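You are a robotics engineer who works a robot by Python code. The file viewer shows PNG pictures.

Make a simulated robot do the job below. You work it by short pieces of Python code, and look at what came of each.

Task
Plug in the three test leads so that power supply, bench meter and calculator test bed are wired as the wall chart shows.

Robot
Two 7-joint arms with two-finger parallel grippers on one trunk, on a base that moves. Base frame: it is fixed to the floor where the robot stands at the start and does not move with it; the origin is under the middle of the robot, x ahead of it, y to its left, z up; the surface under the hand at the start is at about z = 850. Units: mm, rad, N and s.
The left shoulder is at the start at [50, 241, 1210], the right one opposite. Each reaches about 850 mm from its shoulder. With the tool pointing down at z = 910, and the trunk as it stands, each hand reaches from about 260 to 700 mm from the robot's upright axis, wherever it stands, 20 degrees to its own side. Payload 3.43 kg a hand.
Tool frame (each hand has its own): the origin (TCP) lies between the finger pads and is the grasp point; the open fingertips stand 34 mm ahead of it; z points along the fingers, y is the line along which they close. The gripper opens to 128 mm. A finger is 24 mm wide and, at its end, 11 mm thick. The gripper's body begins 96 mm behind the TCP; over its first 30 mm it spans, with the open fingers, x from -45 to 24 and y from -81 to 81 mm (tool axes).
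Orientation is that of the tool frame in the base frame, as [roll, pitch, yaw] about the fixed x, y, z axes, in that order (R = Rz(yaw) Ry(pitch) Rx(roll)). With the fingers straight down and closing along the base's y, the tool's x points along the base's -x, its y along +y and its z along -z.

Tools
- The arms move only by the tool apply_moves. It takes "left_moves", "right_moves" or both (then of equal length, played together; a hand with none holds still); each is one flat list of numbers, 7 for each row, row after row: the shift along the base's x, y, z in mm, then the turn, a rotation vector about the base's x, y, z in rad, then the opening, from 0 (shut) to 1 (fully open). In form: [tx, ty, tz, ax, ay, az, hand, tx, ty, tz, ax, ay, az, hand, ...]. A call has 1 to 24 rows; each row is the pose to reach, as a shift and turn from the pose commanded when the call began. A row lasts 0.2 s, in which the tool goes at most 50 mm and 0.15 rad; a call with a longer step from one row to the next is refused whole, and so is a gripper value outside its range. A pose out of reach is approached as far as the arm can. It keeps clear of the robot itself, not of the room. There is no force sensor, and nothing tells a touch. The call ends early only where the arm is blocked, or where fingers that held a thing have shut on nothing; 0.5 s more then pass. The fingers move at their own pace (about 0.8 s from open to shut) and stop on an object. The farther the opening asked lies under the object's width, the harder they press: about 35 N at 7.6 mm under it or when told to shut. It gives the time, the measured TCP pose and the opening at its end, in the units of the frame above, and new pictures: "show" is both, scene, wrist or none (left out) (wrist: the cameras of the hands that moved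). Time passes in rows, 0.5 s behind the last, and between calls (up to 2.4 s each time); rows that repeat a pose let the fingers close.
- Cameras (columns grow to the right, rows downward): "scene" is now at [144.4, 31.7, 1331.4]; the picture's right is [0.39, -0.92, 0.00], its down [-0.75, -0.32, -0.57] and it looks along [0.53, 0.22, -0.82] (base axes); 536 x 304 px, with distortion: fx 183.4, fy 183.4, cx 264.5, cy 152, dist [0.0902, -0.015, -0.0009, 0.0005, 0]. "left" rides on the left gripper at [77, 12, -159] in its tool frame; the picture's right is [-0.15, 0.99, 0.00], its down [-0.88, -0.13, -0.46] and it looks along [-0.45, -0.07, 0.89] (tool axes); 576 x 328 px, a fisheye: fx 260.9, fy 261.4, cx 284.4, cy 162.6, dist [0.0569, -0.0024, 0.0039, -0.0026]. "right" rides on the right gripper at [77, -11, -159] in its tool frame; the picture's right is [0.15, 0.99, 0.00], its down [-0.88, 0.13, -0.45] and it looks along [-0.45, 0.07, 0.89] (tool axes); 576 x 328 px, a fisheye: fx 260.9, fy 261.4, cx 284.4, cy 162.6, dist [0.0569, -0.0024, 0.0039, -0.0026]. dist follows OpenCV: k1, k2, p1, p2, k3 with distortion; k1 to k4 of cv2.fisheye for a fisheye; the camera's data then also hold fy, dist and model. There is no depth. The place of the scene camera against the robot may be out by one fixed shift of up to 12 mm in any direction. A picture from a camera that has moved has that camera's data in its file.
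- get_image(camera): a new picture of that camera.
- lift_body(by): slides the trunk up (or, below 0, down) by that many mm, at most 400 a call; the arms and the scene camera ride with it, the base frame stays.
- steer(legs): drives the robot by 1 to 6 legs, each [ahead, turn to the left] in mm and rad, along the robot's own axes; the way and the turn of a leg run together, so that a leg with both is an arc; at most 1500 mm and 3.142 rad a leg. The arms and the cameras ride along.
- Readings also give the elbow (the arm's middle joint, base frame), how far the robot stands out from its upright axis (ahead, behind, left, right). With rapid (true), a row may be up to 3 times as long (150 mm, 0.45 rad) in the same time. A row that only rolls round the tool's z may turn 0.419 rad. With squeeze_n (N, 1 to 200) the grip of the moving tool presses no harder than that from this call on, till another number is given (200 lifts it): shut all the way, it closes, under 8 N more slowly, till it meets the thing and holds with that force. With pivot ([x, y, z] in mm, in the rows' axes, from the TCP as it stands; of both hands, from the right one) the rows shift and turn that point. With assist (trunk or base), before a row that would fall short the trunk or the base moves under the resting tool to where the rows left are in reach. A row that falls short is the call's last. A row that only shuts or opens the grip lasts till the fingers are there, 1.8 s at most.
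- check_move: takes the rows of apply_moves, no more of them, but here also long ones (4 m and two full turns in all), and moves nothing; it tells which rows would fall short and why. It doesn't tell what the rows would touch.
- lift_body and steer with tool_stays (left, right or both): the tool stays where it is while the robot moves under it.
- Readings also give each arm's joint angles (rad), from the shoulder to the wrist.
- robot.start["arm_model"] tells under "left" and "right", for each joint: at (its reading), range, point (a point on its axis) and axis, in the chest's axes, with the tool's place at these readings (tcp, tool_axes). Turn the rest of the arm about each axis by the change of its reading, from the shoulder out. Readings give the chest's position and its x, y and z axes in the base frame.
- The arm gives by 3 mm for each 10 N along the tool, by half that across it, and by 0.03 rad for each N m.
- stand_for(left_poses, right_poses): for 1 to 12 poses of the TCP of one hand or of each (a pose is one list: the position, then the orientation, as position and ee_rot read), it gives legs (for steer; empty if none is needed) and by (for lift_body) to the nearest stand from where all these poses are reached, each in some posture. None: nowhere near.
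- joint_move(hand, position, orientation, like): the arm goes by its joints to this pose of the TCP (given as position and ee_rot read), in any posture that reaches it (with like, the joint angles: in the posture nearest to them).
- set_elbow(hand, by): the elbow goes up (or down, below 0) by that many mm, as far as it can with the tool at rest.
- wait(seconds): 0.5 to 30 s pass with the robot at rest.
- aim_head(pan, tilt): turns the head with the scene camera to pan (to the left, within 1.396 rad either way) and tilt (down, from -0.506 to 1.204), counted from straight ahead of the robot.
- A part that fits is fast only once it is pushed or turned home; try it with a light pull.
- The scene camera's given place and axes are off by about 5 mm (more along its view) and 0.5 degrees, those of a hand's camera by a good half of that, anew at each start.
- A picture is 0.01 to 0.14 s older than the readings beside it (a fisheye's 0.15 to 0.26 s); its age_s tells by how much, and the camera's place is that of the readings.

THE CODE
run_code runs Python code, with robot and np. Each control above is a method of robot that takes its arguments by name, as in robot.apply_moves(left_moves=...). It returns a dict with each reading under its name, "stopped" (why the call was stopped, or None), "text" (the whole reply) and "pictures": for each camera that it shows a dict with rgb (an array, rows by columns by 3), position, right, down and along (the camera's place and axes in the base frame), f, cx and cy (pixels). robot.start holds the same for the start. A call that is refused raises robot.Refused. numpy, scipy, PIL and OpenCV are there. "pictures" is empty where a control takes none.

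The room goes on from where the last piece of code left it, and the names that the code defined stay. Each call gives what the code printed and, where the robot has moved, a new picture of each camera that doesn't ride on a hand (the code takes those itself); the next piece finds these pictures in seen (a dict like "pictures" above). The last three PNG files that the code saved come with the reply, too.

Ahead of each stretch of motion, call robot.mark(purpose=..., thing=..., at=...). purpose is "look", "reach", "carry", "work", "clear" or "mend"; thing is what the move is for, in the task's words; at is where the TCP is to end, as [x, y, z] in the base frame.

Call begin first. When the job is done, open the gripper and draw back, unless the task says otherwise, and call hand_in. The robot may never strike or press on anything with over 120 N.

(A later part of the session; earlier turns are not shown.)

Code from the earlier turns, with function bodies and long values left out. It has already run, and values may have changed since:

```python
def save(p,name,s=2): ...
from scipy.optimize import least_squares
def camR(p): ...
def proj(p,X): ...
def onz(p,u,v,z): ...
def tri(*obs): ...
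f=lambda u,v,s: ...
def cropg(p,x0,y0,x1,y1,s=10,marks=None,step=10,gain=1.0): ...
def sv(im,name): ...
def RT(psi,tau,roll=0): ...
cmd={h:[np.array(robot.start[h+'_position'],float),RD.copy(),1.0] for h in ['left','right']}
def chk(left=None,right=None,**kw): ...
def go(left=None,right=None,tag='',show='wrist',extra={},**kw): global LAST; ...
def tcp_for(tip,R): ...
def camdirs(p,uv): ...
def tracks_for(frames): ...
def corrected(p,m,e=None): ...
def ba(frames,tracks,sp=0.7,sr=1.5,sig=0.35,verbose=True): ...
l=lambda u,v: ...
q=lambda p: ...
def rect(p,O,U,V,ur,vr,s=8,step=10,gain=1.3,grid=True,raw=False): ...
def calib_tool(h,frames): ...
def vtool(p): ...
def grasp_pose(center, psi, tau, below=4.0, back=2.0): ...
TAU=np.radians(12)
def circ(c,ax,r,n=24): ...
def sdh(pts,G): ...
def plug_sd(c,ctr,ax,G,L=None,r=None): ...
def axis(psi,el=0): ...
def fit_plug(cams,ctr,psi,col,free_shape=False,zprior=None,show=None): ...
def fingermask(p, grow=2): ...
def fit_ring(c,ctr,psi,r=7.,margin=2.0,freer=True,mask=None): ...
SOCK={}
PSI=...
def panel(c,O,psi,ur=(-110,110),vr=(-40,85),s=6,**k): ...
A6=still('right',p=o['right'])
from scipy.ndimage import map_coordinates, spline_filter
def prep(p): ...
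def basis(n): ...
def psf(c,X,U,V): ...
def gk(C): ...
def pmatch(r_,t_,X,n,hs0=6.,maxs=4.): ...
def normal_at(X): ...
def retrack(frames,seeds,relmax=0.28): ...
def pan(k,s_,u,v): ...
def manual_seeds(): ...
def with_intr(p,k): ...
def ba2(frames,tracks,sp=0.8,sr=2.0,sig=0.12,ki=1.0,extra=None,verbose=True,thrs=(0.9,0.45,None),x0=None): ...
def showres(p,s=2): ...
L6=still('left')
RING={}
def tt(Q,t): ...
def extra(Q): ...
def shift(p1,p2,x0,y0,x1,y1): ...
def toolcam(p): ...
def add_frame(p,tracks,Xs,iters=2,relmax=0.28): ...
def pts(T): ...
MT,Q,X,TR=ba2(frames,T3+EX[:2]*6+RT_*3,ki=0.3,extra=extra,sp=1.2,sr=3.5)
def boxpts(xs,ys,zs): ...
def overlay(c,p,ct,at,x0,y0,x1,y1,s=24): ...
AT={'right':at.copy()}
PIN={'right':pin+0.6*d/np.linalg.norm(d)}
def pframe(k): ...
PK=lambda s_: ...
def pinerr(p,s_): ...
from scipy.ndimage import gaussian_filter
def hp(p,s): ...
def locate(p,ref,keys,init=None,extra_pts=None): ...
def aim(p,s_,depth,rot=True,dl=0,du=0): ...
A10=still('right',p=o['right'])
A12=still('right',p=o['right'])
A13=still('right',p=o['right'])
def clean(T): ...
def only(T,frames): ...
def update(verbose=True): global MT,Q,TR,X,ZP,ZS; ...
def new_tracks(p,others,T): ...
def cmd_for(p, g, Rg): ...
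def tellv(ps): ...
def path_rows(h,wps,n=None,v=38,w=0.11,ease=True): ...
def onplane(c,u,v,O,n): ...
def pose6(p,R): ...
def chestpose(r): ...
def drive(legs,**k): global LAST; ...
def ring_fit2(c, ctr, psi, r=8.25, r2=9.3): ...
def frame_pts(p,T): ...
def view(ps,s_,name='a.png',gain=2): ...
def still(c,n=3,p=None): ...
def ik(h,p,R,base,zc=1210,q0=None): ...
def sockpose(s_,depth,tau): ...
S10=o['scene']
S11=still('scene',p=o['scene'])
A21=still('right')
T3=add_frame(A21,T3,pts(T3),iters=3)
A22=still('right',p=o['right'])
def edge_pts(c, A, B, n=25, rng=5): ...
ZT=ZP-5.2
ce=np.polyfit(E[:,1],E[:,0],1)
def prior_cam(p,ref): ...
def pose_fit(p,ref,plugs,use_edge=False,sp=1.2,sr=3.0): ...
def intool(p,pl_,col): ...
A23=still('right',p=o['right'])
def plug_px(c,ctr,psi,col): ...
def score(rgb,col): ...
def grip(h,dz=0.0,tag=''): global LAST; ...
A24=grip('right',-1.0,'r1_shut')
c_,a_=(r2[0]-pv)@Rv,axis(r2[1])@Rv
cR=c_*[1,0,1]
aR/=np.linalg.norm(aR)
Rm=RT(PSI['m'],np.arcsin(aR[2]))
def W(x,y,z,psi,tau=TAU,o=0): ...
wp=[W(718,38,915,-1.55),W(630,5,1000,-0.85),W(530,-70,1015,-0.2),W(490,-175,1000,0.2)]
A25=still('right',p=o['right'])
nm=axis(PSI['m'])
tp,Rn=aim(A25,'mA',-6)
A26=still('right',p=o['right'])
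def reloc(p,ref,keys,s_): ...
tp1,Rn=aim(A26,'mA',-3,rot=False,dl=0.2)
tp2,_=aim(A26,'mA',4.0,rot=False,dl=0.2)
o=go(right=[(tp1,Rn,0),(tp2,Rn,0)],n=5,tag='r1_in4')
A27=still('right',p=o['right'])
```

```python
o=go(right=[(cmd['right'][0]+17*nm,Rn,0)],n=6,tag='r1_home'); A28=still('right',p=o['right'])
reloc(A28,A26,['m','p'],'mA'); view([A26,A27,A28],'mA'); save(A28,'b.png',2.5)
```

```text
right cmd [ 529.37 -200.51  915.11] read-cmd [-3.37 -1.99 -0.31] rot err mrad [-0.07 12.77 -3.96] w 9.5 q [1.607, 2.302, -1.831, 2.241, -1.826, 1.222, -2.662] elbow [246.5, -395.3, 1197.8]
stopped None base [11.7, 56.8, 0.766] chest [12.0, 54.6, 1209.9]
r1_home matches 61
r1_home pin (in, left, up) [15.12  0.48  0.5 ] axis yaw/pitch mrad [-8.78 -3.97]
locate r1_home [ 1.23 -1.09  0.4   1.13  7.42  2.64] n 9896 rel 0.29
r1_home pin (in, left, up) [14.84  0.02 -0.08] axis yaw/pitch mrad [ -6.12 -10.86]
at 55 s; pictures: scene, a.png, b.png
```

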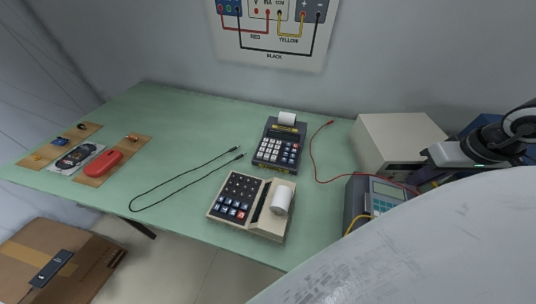

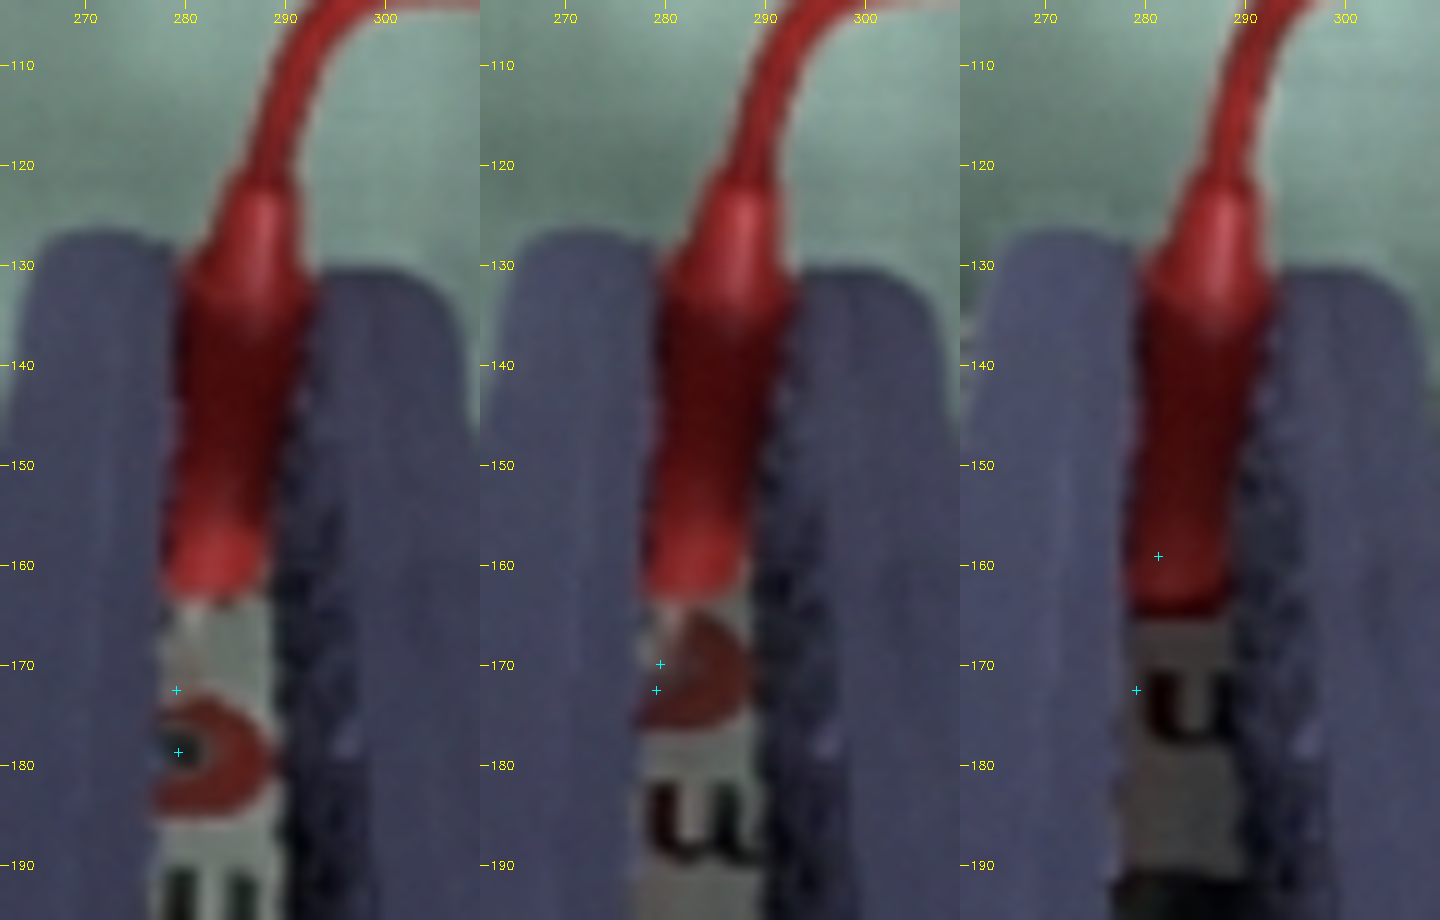

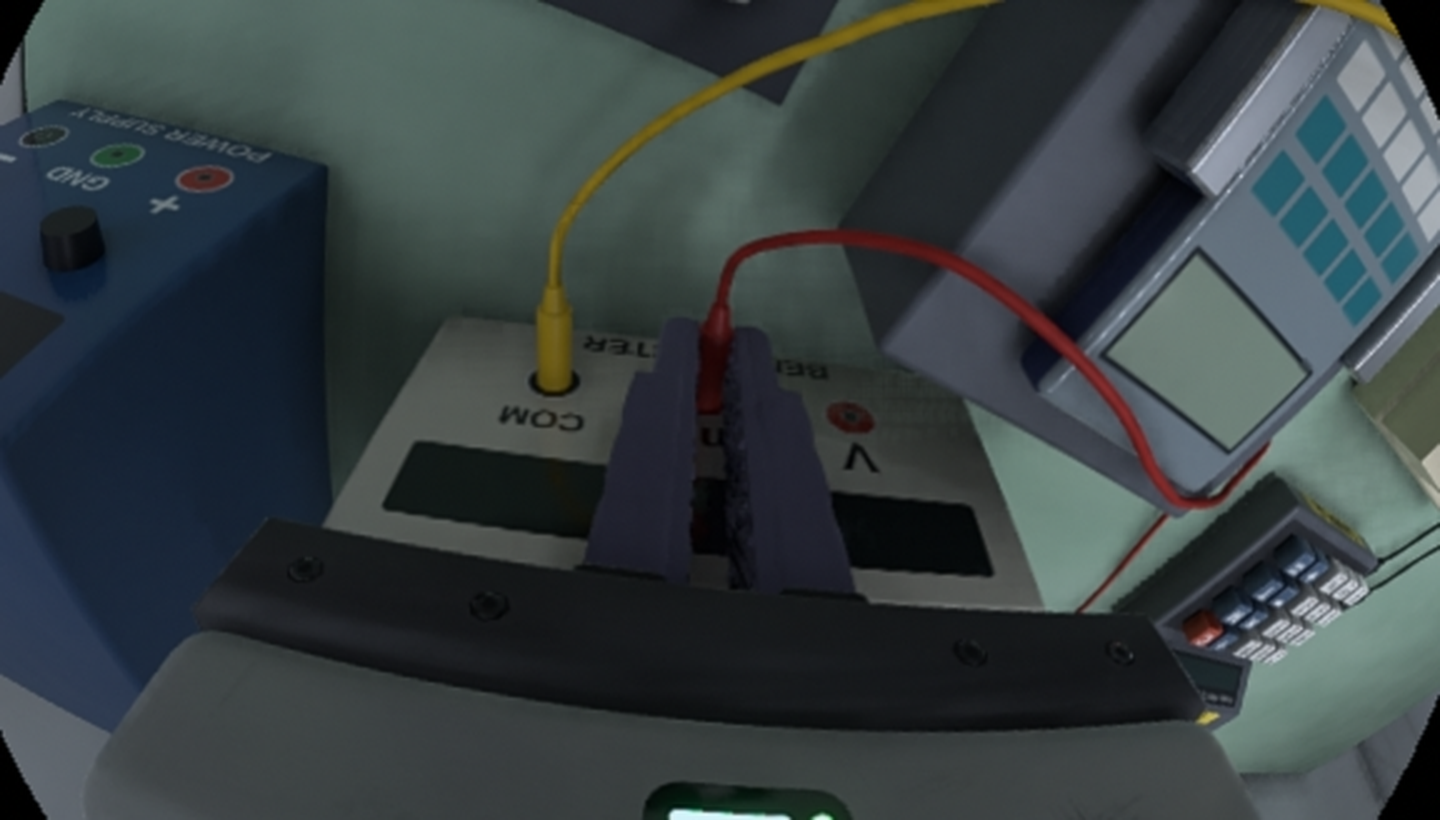

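```python
o=go(right=[(cmd['right'][0]-8.2*nm,Rn,0)],n=3,tag='r1_pull'); A29=still('right',p=o['right'])
reloc(A29,A28,['m','p'],'mA'); print('panel shift',shift(A28,A29,195,150,236,178),shift(A28,A29,328,158,360,192))
S12=still('scene',n=5); add_frame(S12,T3,pts(T3))
x0=onz(q(S12),330,122,ZP); rF2=fit_plug([q(S12)],x0,-0.8,'red',zprior=(ZP,0.01))
sv(rect(q(S12),[0,0,ZP],[0,-1,0],[1,0,0],(-160,80),(480,840),s=3,step=20),'a.png')
```

```text
right cmd [ 521.45 -202.64  915.11] read-cmd [ 4.05 -0.16 -0.71] rot err mrad [ 5.58 -4.35 -3.71] w 9.5 q [1.602, 2.325, -1.833, 2.257, -1.838, 1.201, -2.665] elbow [239.7, -395.4, 1198.1]
stopped None base [12.0, 56.9, 0.766] chest [13.7, 53.3, 1209.9]
r1_pull matches 63
r1_pull pin (in, left, up) [15.05  0.35  0.43] axis yaw/pitch mrad [-0.92  0.33]
locate r1_pull [ 0.83 -0.72  0.22  0.72  5.12  1.85] n 13175 rel 0.13
r1_pull pin (in, left, up) [14.85  0.05 -0.02] axis yaw/pitch mrad [ 0.93 -4.43]
panel shift (array([ 0.07, -0.23], dtype=float32), 0.9772324173605584) (array([-0.06,  0.49], dtype=float32), 0.9138957946339203)
still matches 219
plug [781.98  18.07 856.97] psi -0.7056 [0.87] rms 0.55
at 56 s; pictures: scene, a.png
```

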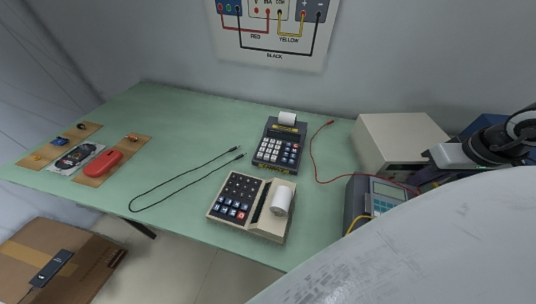

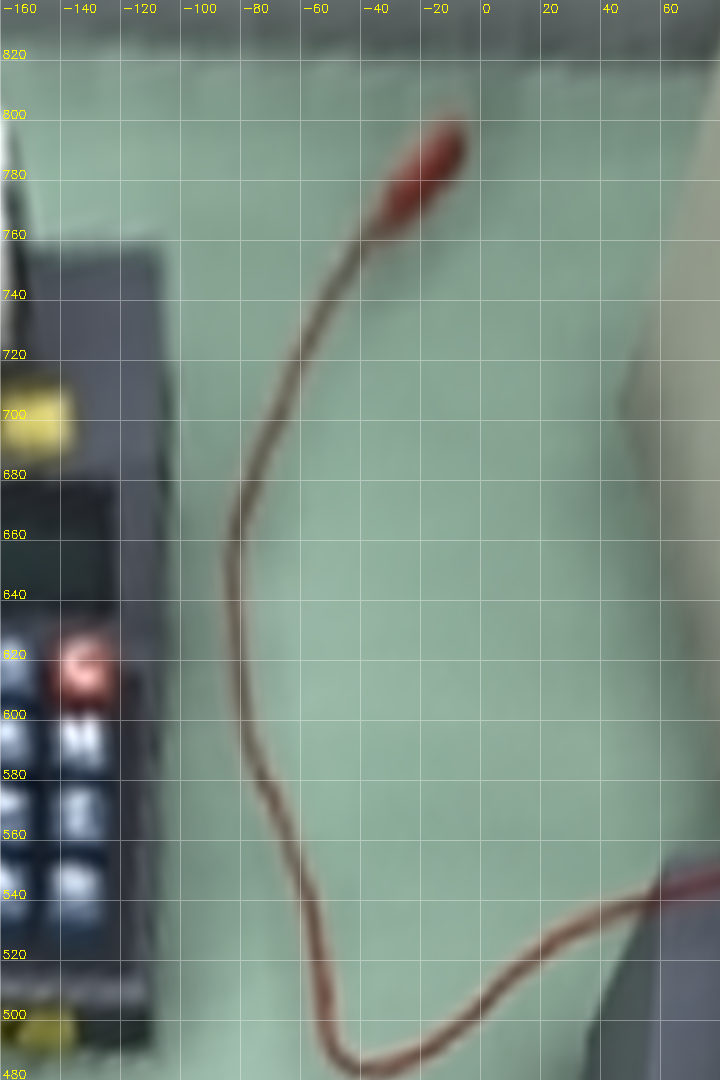

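```python
print('knob face centre',(tri((q(A6),*f(246,312,2.5)),(q(A10),*f(212,214,2.5)),(q(A13),*f(396,441,2.5)),(q(A26),*f(97,299,2.5)))[0]-SOCK['p+'])@pframe('p'))
TAUP=np.radians(15)
g,Rg=grasp_pose(rF2[0],-0.62,TAUP,below=3.8,back=2.3); gc=g-[1,0.5,0]
p0=cmd['right'][0].copy()
wp=[(p0-6*nm+[0,0,45],Rn,0.2),(p0-8*nm+[0,5,112],Rn,0.22),W(620,-70,1005,-0.2,TAU,0.24),(gc+[-35,-3,85],Rg,0.26),(gc+[-6,0,30],Rg,0.26)]
chk(right=wp+[(gc,Rg,0.2)])
robot.mark(purpose='clear',thing='red test lead, first plug',at=list(map(float,wp[1][0])))
o=go(right=[(p0,Rn,0.19)],n=1,tag='r1_open'); A30=still('right',p=o['right'])
robot.mark(purpose='reach',thing='red test lead, second plug',at=list(map(float,gc)))
o=go(right=wp,tag='r2_near',show='both'); A31=still('right',p=o['right']); save(A31,'a.png',2.5); save(o['scene'],'b.png',2.5)
sv(np.hstack([cropg(p,262,104,310,196,10,gain=2) for p in [A29,A30,A12]]),'c.png')
```

```text
knob face centre [-11.38  -1.26  57.11]
17 rows: every row is in reach
right cmd [ 521.45 -202.64  915.11] read-cmd [ 2.45 -0.06 -2.21] rot err mrad [ 5.06 -2.42 -3.72] w 24.2 q [1.602, 2.33, -1.838, 2.26, -1.843, 1.196, -2.665] elbow [236.9, -396.7, 1200.1]
stopped None base [11.8, 56.9, 0.766] chest [13.5, 53.1, 1209.9]
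right cmd [765.95  24.02 919.12] read-cmd [ 3.25  0.78 -2.42] rot err mrad [ 0.95 -4.62 -5.66] w 34.5 q [1.349, 1.061, -1.438, 1.197, -1.915, 1.461, -1.592] elbow [516.0, -161.5, 1175.1]
stopped None base [11.8, 56.9, 0.766] chest [13.5, 53.1, 1209.8]
at 60 s; pictures: scene, a.png, b.png, c.png
```

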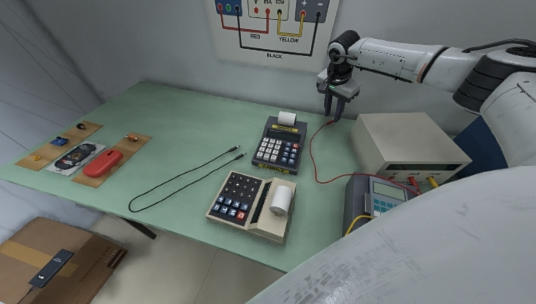

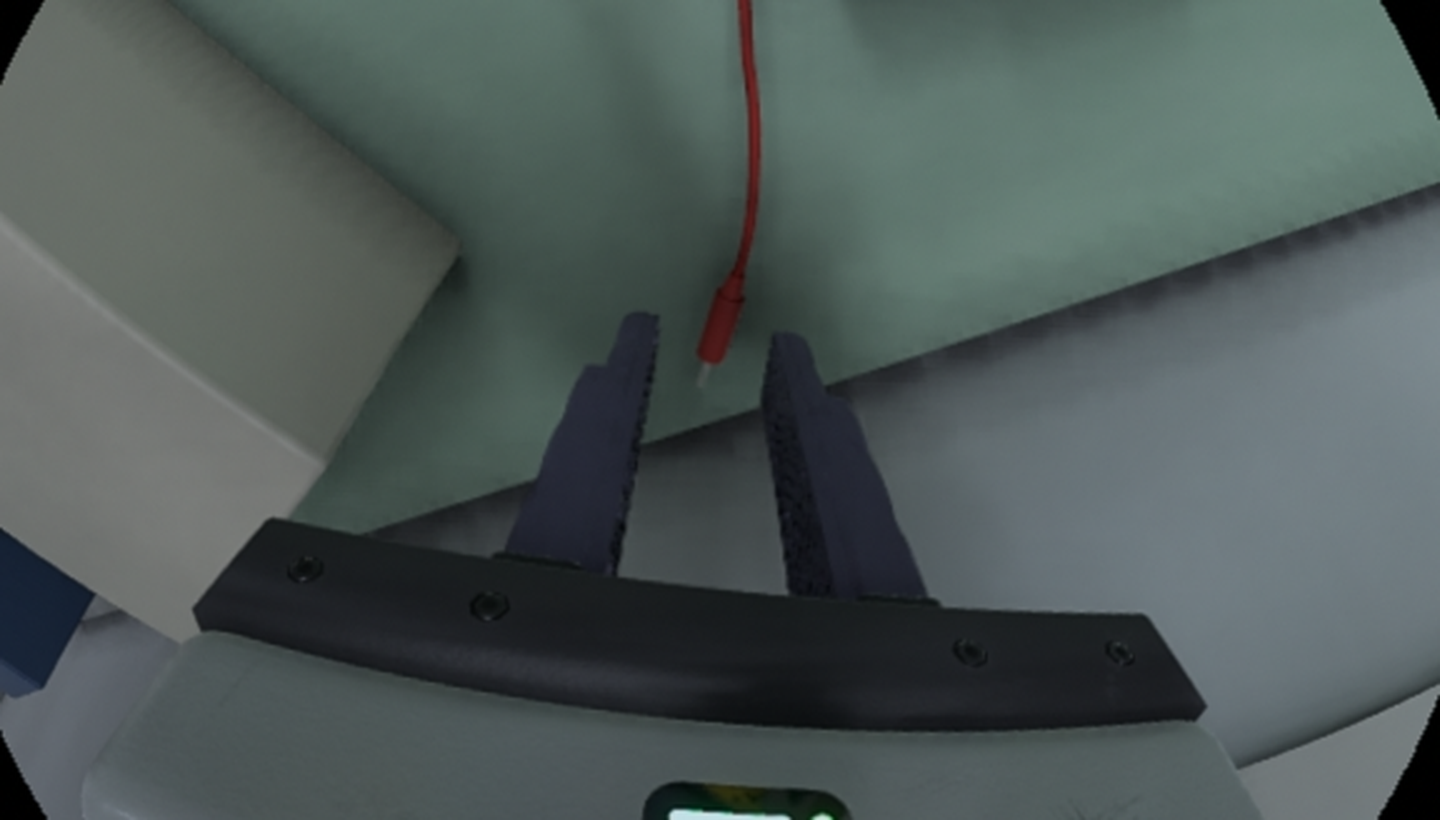

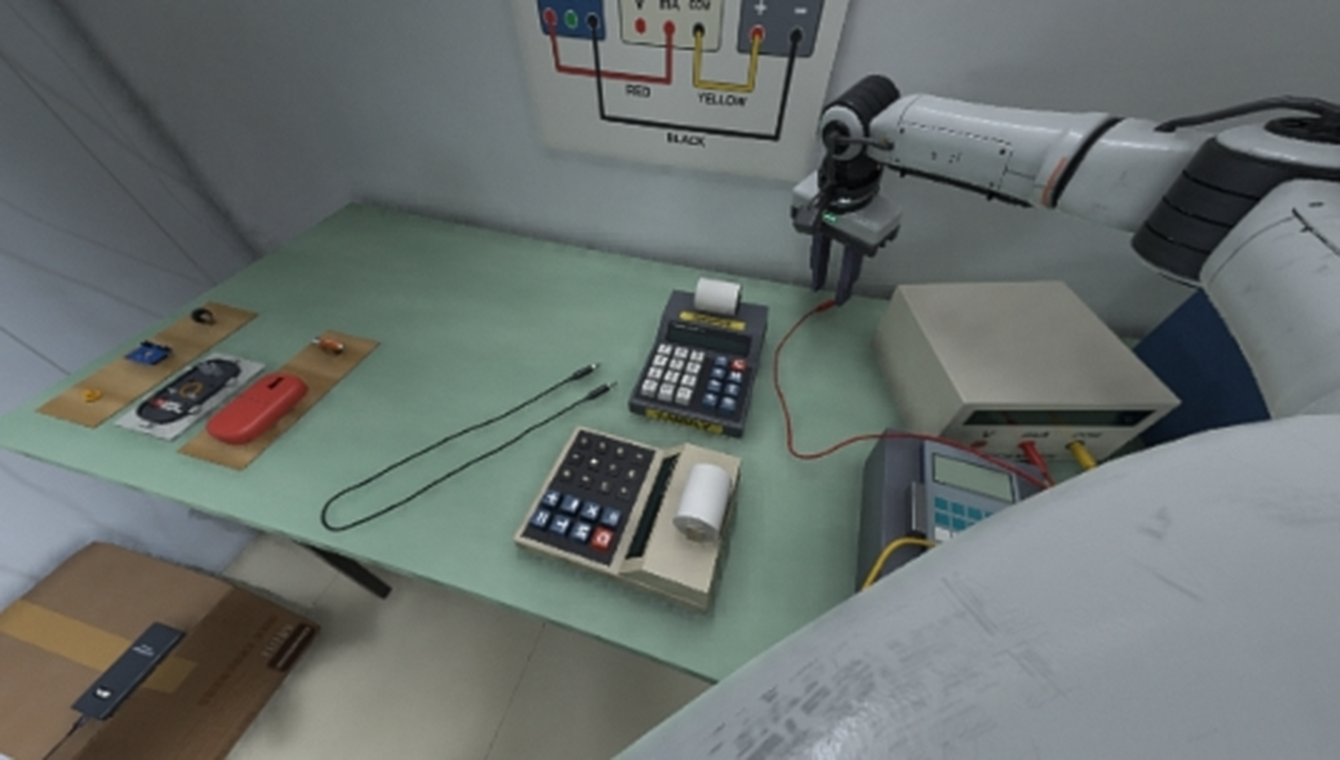

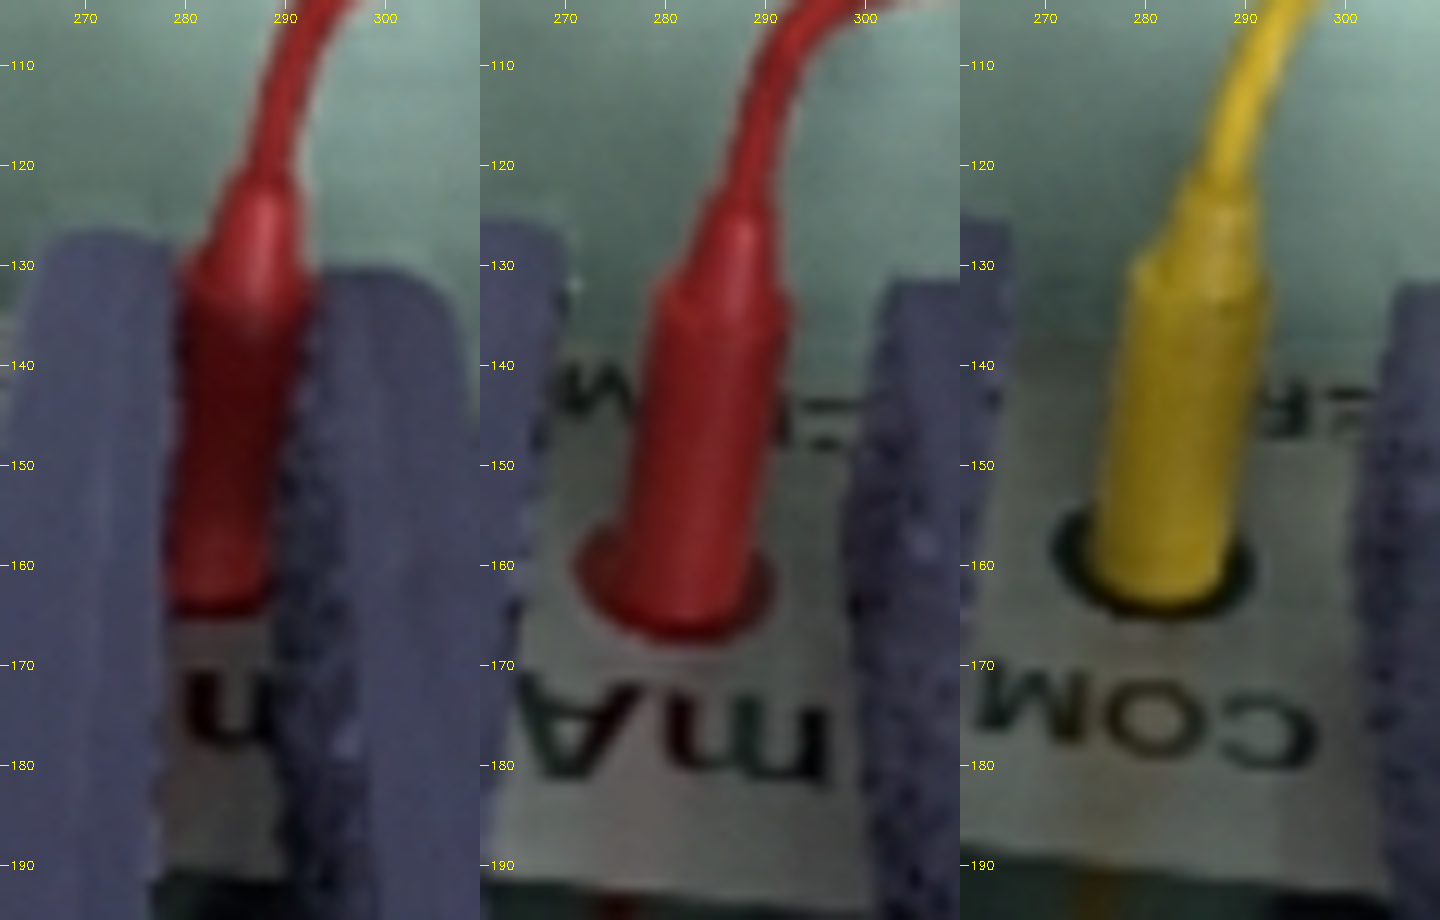

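```python
Q[A31['id']]=prior_cam(A31,A24); tellv([A31])
# meter edges as seen in A21 and A31
def lineA21(p1,p2,z):
    A,B=onz(q(A21),*f(*p1,2.5),z),onz(q(A21),*f(*p2,2.5),z); return A,B
for nm_,ob in {'rear-left bottom':[(A21,(749,286)),(A22,(663,511)),(A31,(461,244))],'rear-left top':[(A21,(756,373)),(A31,(326,465)),(S11,(897,286))]}.items():
    print(nm_,*tri(*[(q(p),*f(*u,2.5)) for p,u in ob]),[onz(q(p),*f(*u,2.5),ZT) for p,u in ob])
EP=edge_pts(q(A31),np.array([np.polyval(ce,250),250,ZT]),np.array([np.polyval(ce,-130),-130,ZT])); E=np.array([onz(q(A31),*u,ZT) for u in EP]); print(np.c_[E[:,1],E[:,0]-np.polyval(ce,E[:,1])].T)
r3,c_,a_=intool(A31,rF2,'red'); fit_plug([q(A31)],*r3,'red',True,zprior=(ZP,0.01),show='a.png')
sv(np.hstack([cropg(S10,320,0,385,95,8,gain=1.8),cropg(o['scene'],305,40,370,135,8,gain=1.8),cropg(L6,0,145,120,240,8,gain=1.8)[:,240:760]]),'b.png')
```

```text
r2_near [765.55  24.38 919.3 ] -cmd [-0.4   0.36  0.18] -read [-3.65 -0.42  2.6 ] rot-cmd [-3.06 -6.34 -9.07]
rear-left bottom [711.11 -53.02 848.86] [1.4, 0.7, 1.1] [array([711.97, -52.46, 851.77]), array([710.56, -50.  , 851.77]), array([709.92, -49.79, 851.77])]
rear-left top [712.39 -49.4  956.99] [1.5, 1.5, 0.5] [array([ 727.85, -123.49,  851.77]), array([ 766.29, -205.04,  851.77]), array([865.46, -94.79, 851.77])]
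[[ 249.7   233.85  218.06  202.23  186.44  170.62  154.87  139.03  123.25  107.47   91.68   75.91   60.12   -2.95  -18.72  -34.52 -129.07]
 [  -0.79   -0.91   -0.91   -1.03   -1.03   -1.15   -0.9    -1.27   -1.28   -1.16   -1.17   -1.43   -1.32   -1.54   -1.57   -1.46   -1.67]]
plug [781.02  17.39 856.97] psi -0.7467 [1.14] rms 0.17
plug in tool [ 0.52  3.38 64.51] [-957.37 -117.39  263.53] corner z [np.float64(26.34), np.float64(26.38)]
plug [780.93  17.48 856.97] psi -0.7469 [ 1.13 27.1   5.12] rms 0.15
at 60 s; pictures: a.png, b.png
```

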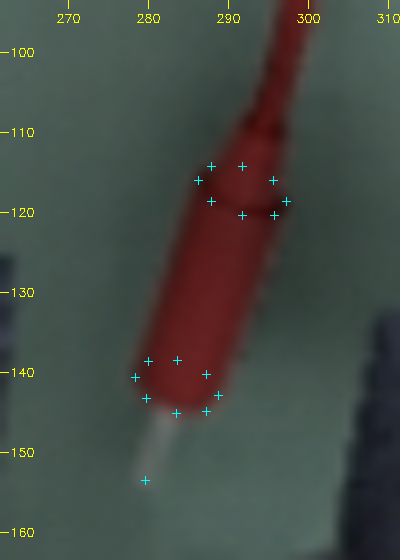

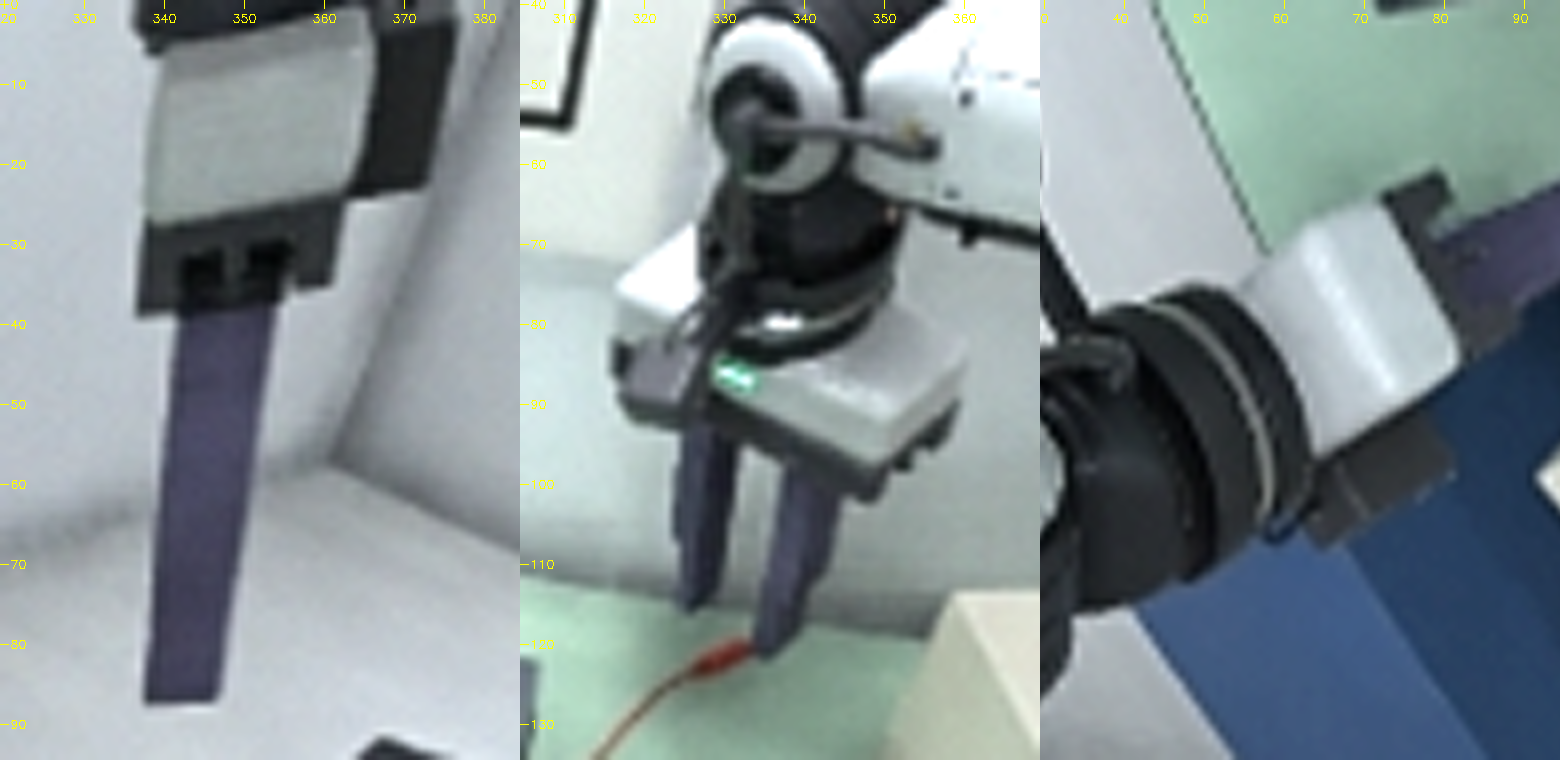

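```python
g,Rg=grasp_pose(r3[0],-0.739,TAUP,below=5.0,back=2.3); gc=cmd_for(A31,g,Rg); print(gc-cmd['right'][0])
o=go(right=[(gc+[0,0,10],Rg,0.21),(gc,Rg,0.19)],n=5,tag='r2_at'); A32=still('right',p=o['right'])
Q[A32['id']]=prior_cam(A32,A31); tellv([A32]); r3b,c_,a_=intool(A32,r3,'red'); fit_plug([q(A32)],*r3,'red',True,zprior=(ZP,0.01))
sv(np.hstack([overlay(q(A32),A32,c_,a_,256,108,314,184,11),cropg(A23,256,108,314,184,11,gain=1.7)]),'a.png')
```

```text
[  7.11   0.65 -31.44]
right cmd [773.06  24.67 887.68] read-cmd [ 2.24  1.23 -1.98] rot err mrad [ 3.06 -0.37 -6.92] w 24.4 q [1.302, 0.993, -1.445, 1.073, -1.918, 1.421, -1.513] elbow [518.7, -141.8, 1161.5]
stopped None base [11.8, 56.9, 0.766] chest [13.5, 53.1, 1209.8]
r2_at [772.58  24.28 888.59] -cmd [-0.48 -0.39  0.91] -read [-2.72 -1.62  2.89] rot-cmd [ -2.94  -2.24 -10.53]
plug [779.63  18.52 856.97] psi -0.7550 [1.25] rms 0.28
plug in tool [-0.48  0.61 32.9 ] [-964.97   -5.47  262.38] corner z [np.float64(-4.33), np.float64(-4.35)]
plug [779.55  18.61 856.97] psi -0.7558 [ 1.24 26.77  5.32] rms 0.27
at 61 s; pictures: scene, a.png
```

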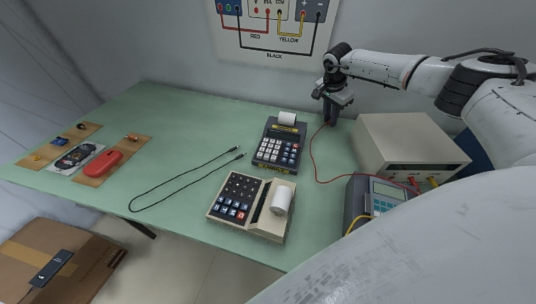

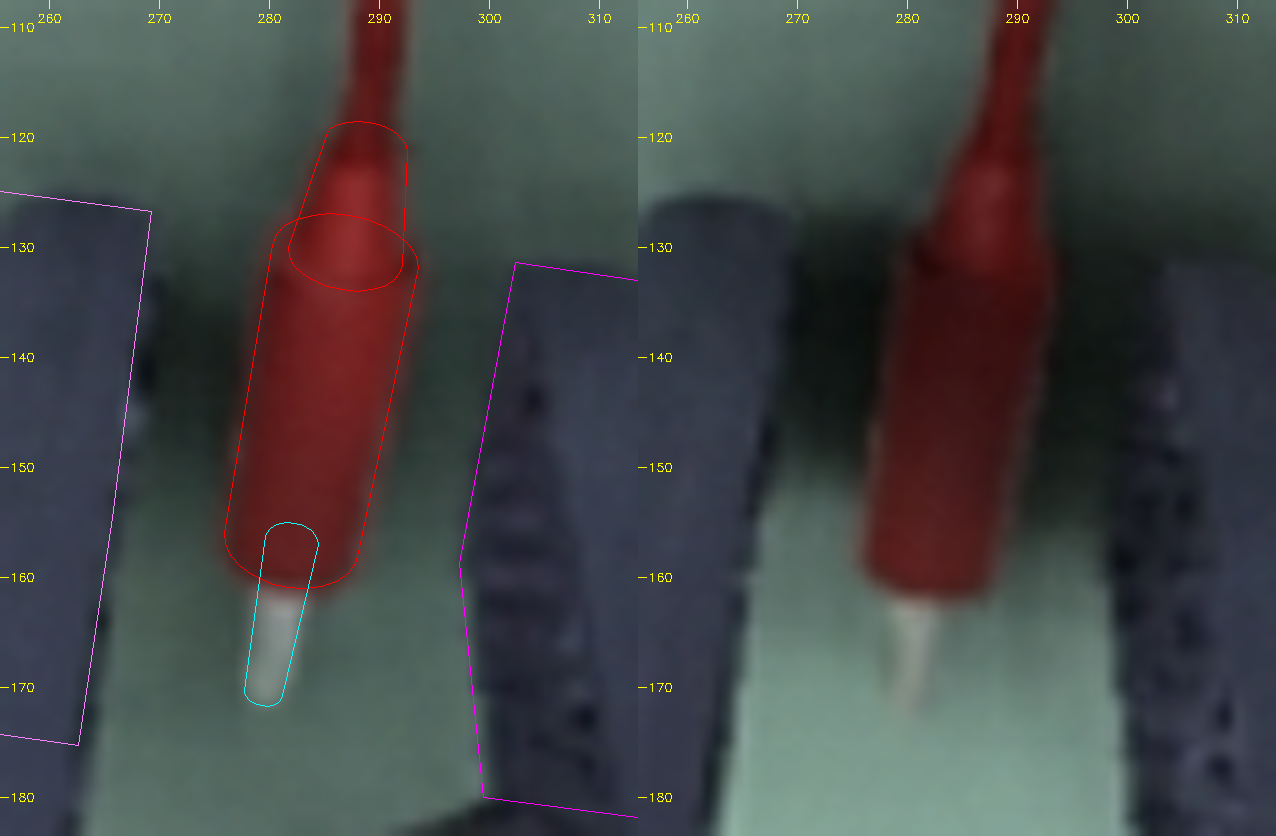

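```python
A33=grip('right',-0.5,'r2_shut'); gc=cmd['right'][0].copy(); Q[A33['id']]=prior_cam(A33,A31)
print(shift(A32,A33,120,90,215,200))
# line features, measured in A31 and A21
Fm=pframe('m'); cb=onz(q(A31),*f(461,244,2.5),ZT)
def line_from(c,A,B,z,**k):
    E=np.array([onz(c,*u,z) for u in edge_pts(c,A,B,**k)]); m=E.mean(0); d=np.linalg.svd(E-m)[2][0]
    for _ in range(3):
        r_=np.abs(np.cross(E-m,d)[:,2]); ok=r_<max(0.3,2*np.median(r_)); m=E[ok].mean(0); d=np.linalg.svd(E[ok]-m)[2][0]
    return m,d
def lum_locate(p,ref,regions,sp=1.5,sr=2.5):
    r_=q(ref); c=prior_cam(p,ref); H,W=p['rgb'].shape[:2]; yy,xx=np.mgrid[4:H-4,4:W-4]; G=np.c_[xx.ravel(),yy.ravel()]; G=G[np.hypot(G[:,0]-p['cx'],G[:,1]-p['cy'])<285]; D=camdirs(r_,G)@camR(r_).T; XX=[];GG=[]
    for A,B,wd in regions:   # pixels near a 3D segment take the depth of the segment
        d=(B-A)/np.linalg.norm(B-A); w0=r_['position']-A; b_=D@d; s=(w0@d-b_*(D@w0))/(1-b_**2); t=s*b_-D@w0; P_=r_['position']+D*t[:,None]
        m=(t>0)&(s>0)&(s<np.linalg.norm(B-A))&(np.linalg.norm(P_-(A+s[:,None]*d),axis=1)<wd); XX.append(P_[m]);GG.append(G[m])
    XX=np.concatenate(XX);GG=np.concatenate(GG); x=np.zeros(6)
    for s in (2.5,1.4,0.8):
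        A,ma=hp(ref,s);B,mb=hp(p,s); a_=A[GG[:,1],GG[:,0]]; u=proj(corrected(c,np.zeros(6),x),XX)
        m=(ma[GG[:,1],GG[:,0]]>0)&(map_coordinates(mb,[u[:,1],u[:,0]],order=1)>0.99)&(np.hypot(u[:,0]-p['cx'],u[:,1]-p['cy'])<283); Bs=spline_filter(B,3)
        def res(e):
            u=proj(corrected(c,np.zeros(6),e),XX[m]); return np.r_[(map_coordinates(Bs,[u[:,1],u[:,0]],order=3,prefilter=False)-a_[m])/0.05,e/([sp]*3+[sr]*3)]
        sol=least_squares(res,x,loss='soft_l1'); x=sol.x
    Q[p['id']]=corrected(c,np.zeros(6),x); print('lum_locate',p['tag'],x,'sd',np.sqrt(np.diag(np.linalg.inv(sol.jac.T@sol.jac))),m.sum())
edge=(np.array([np.polyval(ce,260)-1,260,ZT]),np.array([np.polyval(ce,-140)-1.6,-140,ZT]),3.0); top=cb+[0,0,108]
regs=[edge,(cb,top,2.5),(top,top-120*Fm[:,0],2.5),(cb,cb-90*Fm[:,0],2.5)]
lum_locate(A32,A31,regs+[(r3[0]-25*axis(r3[1]),r3[0]+30*axis(r3[1]),6.5)]); r3b,c_,a_=intool(A32,r3,'red')
lum_locate(A33,A32,regs,sr=1.5); tellv([A31,A32,A33])
pv,Rv=vtool(A33); c_,a_=(r3b[0]-pv)@Rv,axis(r3b[1])@Rv; print(c_,a_,(pv+Rv@[12,0,34])[2]-ZP)
sv(np.hstack([overlay(q(A33),A33,c_*[1,0,1],a_*[1,0,1],266,108,304,184,11),overlay(q(A24),A24,cR,aR,266,108,304,184,11)]),'a.png')
```

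```text
right cmd [773.06  24.67 887.18] read-cmd [ 2.24  1.33 -1.48] rot err mrad [ 1.71 -1.84 -6.92] w 9.3 q [1.302, 0.993, -1.445, 1.075, -1.918, 1.421, -1.511] elbow [518.7, -141.8, 1161.5]
stopped None base [11.8, 56.9, 0.766] chest [13.5, 53.2, 1209.8]
(array([-1.49,  1.84], dtype=float32), 0.9325013075616818)
lum_locate r2_at [ -7.02  -3.87   4.6   21.39 -13.94  21.91] sd [0.13 0.3  0.09 1.02 0.49 0.89] 3902
plug [779.43  18.35 856.97] psi -0.7364 [1.29] rms 0.34
plug in tool [-2.74  0.92 38.1 ] [-966.07   -8.72  258.21] corner z [np.float64(-0.17), np.float64(0.42)]
lum_locate r2_shut [ 0.91  0.56 -3.71 -4.82 -0.08 -4.84] sd [0.1  0.28 0.08 0.84 0.46 0.7 ] 3482
r2_near [765.55  24.38 919.3 ] -cmd [-0.4   0.36  0.18] -read [-3.65 -0.42  2.6 ] rot-cmd [-3.06 -6.34 -9.07]
r2_at [768.91  25.31 893.03] -cmd [-4.15  0.64  5.36] -read [-6.39 -0.59  7.33] rot-cmd [ 18.55 -16.1   11.34]
r2_shut [769.49  24.91 889.71] -cmd [-3.57  0.23  2.53] -read [-5.81 -1.09  4.01] rot-cmd [ 13.52 -16.59   7.16]
[-2.78  1.08 34.71] [-0.97 -0.    0.26] -3.2116494431387537
at 62 s; pictures: scene, a.png
```

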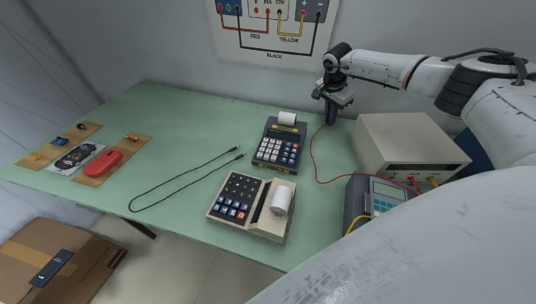

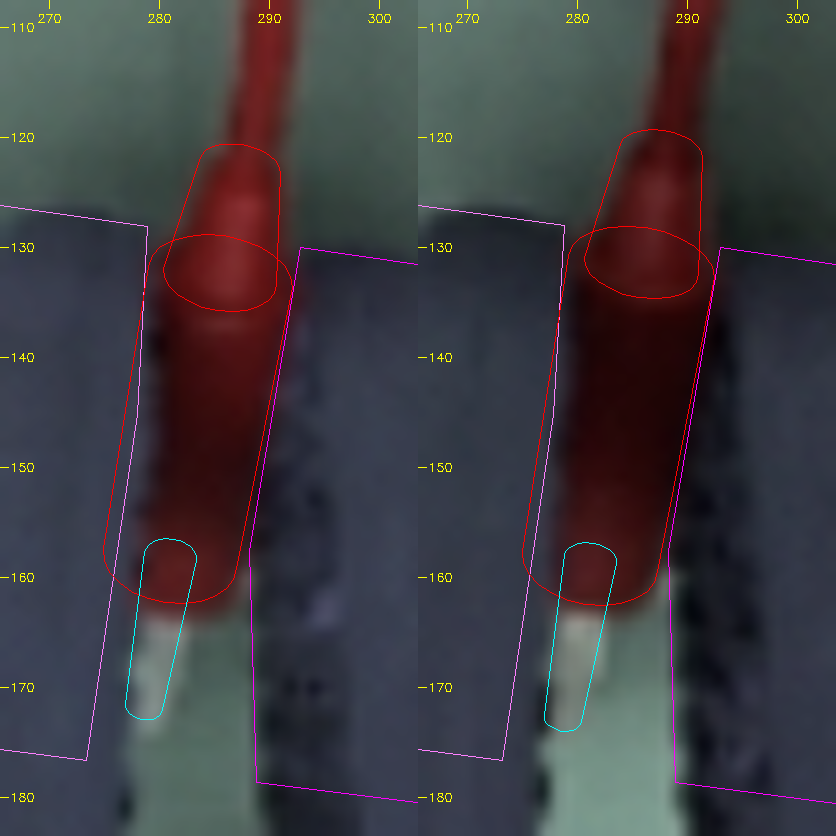

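```python
def front_edge(p,c_,a_,col):
    # where the top line of the body ends, measured along the axis from c_
    upv=np.cross(a_,[0,1,0]); upv*=-np.sign(upv[2])
    im,us,vs=rect(toolcam(p),c_+5*upv+[0,0.3,0],a_,[0,1,0],(6,22),(-1.0,1.0),s=20,raw=True); pr=im.mean(0)
    y={'red':pr[:,1],'yellow':pr[:,2],'black':pr[:,1]}[col]; gr=np.gradient(gaussian_filter(y,6)); m=(us>9)&(us<19); return us[m][gr[m].argmax()]
e0=front_edge(A24,cR,aR,'red'); print('ref edge',e0,front_edge(A25,cR,aR,'red'),front_edge(A26,cR,aR,'red'))
Q[A33['id']]=prior_cam(A33,A24); tellv([A24,A33]); pv,Rv=vtool(A33); print('corner by kinematics',(pv+Rv@[12,0,34])[2]-ZP)
EP=edge_pts(q(A33),np.array([np.polyval(ce,250),250,ZT]),np.array([np.polyval(ce,-130),-130,ZT])); E=np.array([onz(q(A33),*u,ZT) for u in EP]); print(np.c_[E[:,1],E[:,0]-np.polyval(ce,E[:,1])].T)
a2=axis(np.arctan2(-Rv[1,0],-Rv[0,0]))@Rv; a2[1]=0; a2/=np.linalg.norm(a2); upv=np.array([0,0,1.])@Rv; upv[1]=0
c2=np.array([12,0,34.])+4.9*upv+14*a2; c2=c2+(front_edge(A33,c2,a2,'red')-e0)*a2; print(c2,a2)
sv(np.hstack([overlay(q(A33),A33,c2,a2,266,108,304,184,11),overlay(q(A24),A24,cR,aR,266,108,304,184,11)]),'a.png')
sv(np.hstack([rect(q(p),[0,0,ZT],[0,-1,0],[1,0,0],(20,80),(670,740),s=8,gain=1.8) for p in [A21,A22,A33]]),'b.png')
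```

```text
ref edge 14.075 14.025 14.075
r1_shut [724.64  49.85 888.32] -cmd [ 0.14  0.06 -0.21] -read [-2.06 -1.05  1.92] rot-cmd [-8.11 -3.27 -7.27]
r2_shut [772.56  24.42 888.64] -cmd [-0.5  -0.25  1.47] -read [-2.74 -1.58  2.94] rot-cmd [-3.1  -2.62 -9.9 ]
corner by kinematics -4.288750862108259
[[250.19 234.28 218.39 202.55 186.68 170.82 155.   139.14 123.31 107.48  91.66  75.84  60.02  44.24]
 [  0.44   0.32   0.21   0.2    0.09  -0.02   0.09  -0.13  -0.13  -0.24  -0.24  -0.24  -0.25  -0.49]]
[-2.6  0.  32.9] [-0.96  0.    0.26]
at 62 s; pictures: a.png, b.png
```

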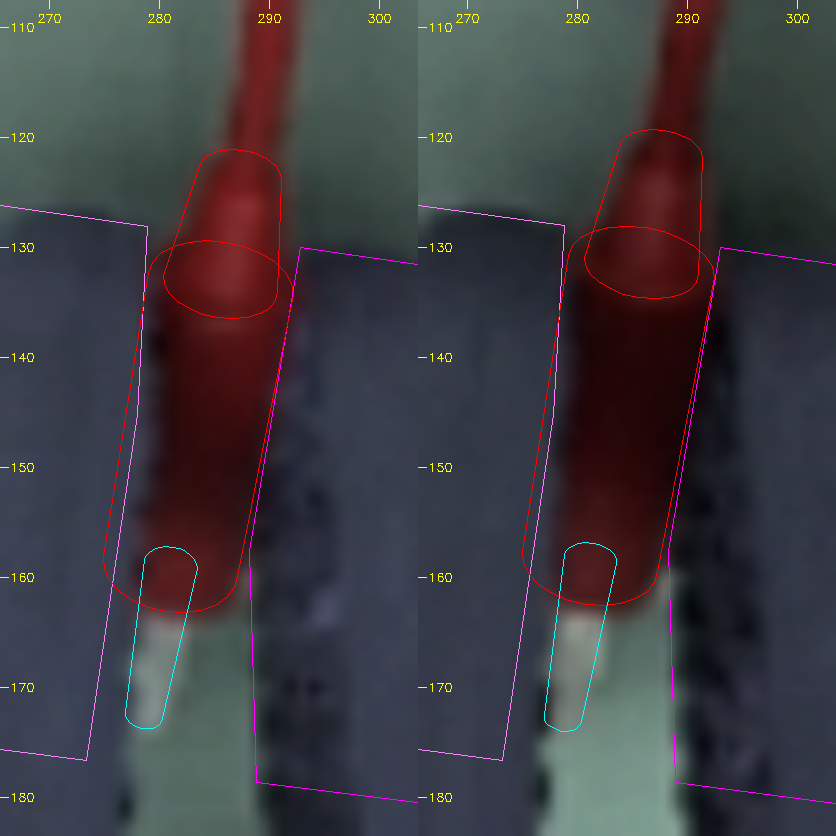

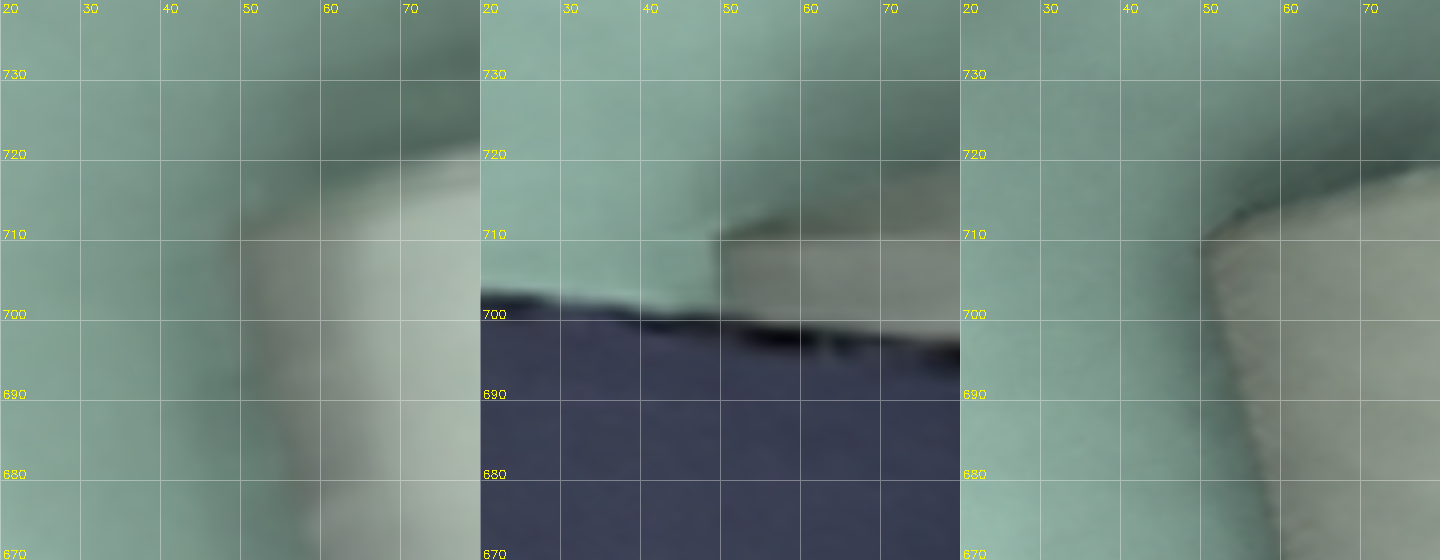

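```python
cR2=np.array([-2.68,0,33.1]); aR2=a2.copy(); AT['right']=aR2; PIN['right']=cR2+28.7*aR2+[0,0.3,0]
Rp=RT(PSI['p'],np.arcsin(aR2[2])); npu=axis(PSI['p'])
robot.mark(purpose='carry',thing='red test lead, second plug to power supply +',at=list(map(float,SOCK['p+']-Rp@PIN['right'])))
wp=[W(765,24,910,-0.68,TAUP),W(715,22,1010,-0.1,TAUP),W(695,20,1055,0.35,TAUP)]
chk(right=wp)
o=go(right=wp,tag='r2_lift',show='both'); save(o['scene'],'a.png',2.5)
o=drive([[0,-0.70]]); S13=still('scene',p=o['scene']); save(S13,'b.png',2.5); A34=still('right'); save(A34,'c.png',2.5)
```

```text
13 rows: every row is in reach
right cmd [ 686.73   16.98 1087.84] read-cmd [ 2.97 -1.48 -0.84] rot err mrad [ 5.83 -0.23 -4.95] w 9.3 q [1.581, 1.368, -1.251, 1.682, -1.705, 1.698, -2.44] elbow [482.0, -248.0, 1214.1]
stopped None base [11.8, 56.9, 0.766] chest [13.6, 53.1, 1209.8]
left cmd [ 382.67  334.35 1120.  ] read-cmd [-0.47  1.65 -1.6 ] rot err mrad [-2.58 -0.29  1.04] w 31.9 q [1.979, 1.087, -1.532, 2.128, -1.332, 1.696, -2.229] elbow [170.0, 573.6, 1277.0]
right cmd [ 512.76 -399.66 1087.84] read-cmd [ 2.94 -0.54 -1.04] rot err mrad [-1.19  1.26 -4.38] w 9.3 q [1.58, 1.361, -1.251, 1.682, -1.71, 1.702, -2.436] elbow [190.5, -473.3, 1215.6]
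stopped None base [12.6, 57.8, 0.078] chest [13.7, 53.5, 1209.8]
at 67 s; pictures: scene, a.png, b.png, c.png
```

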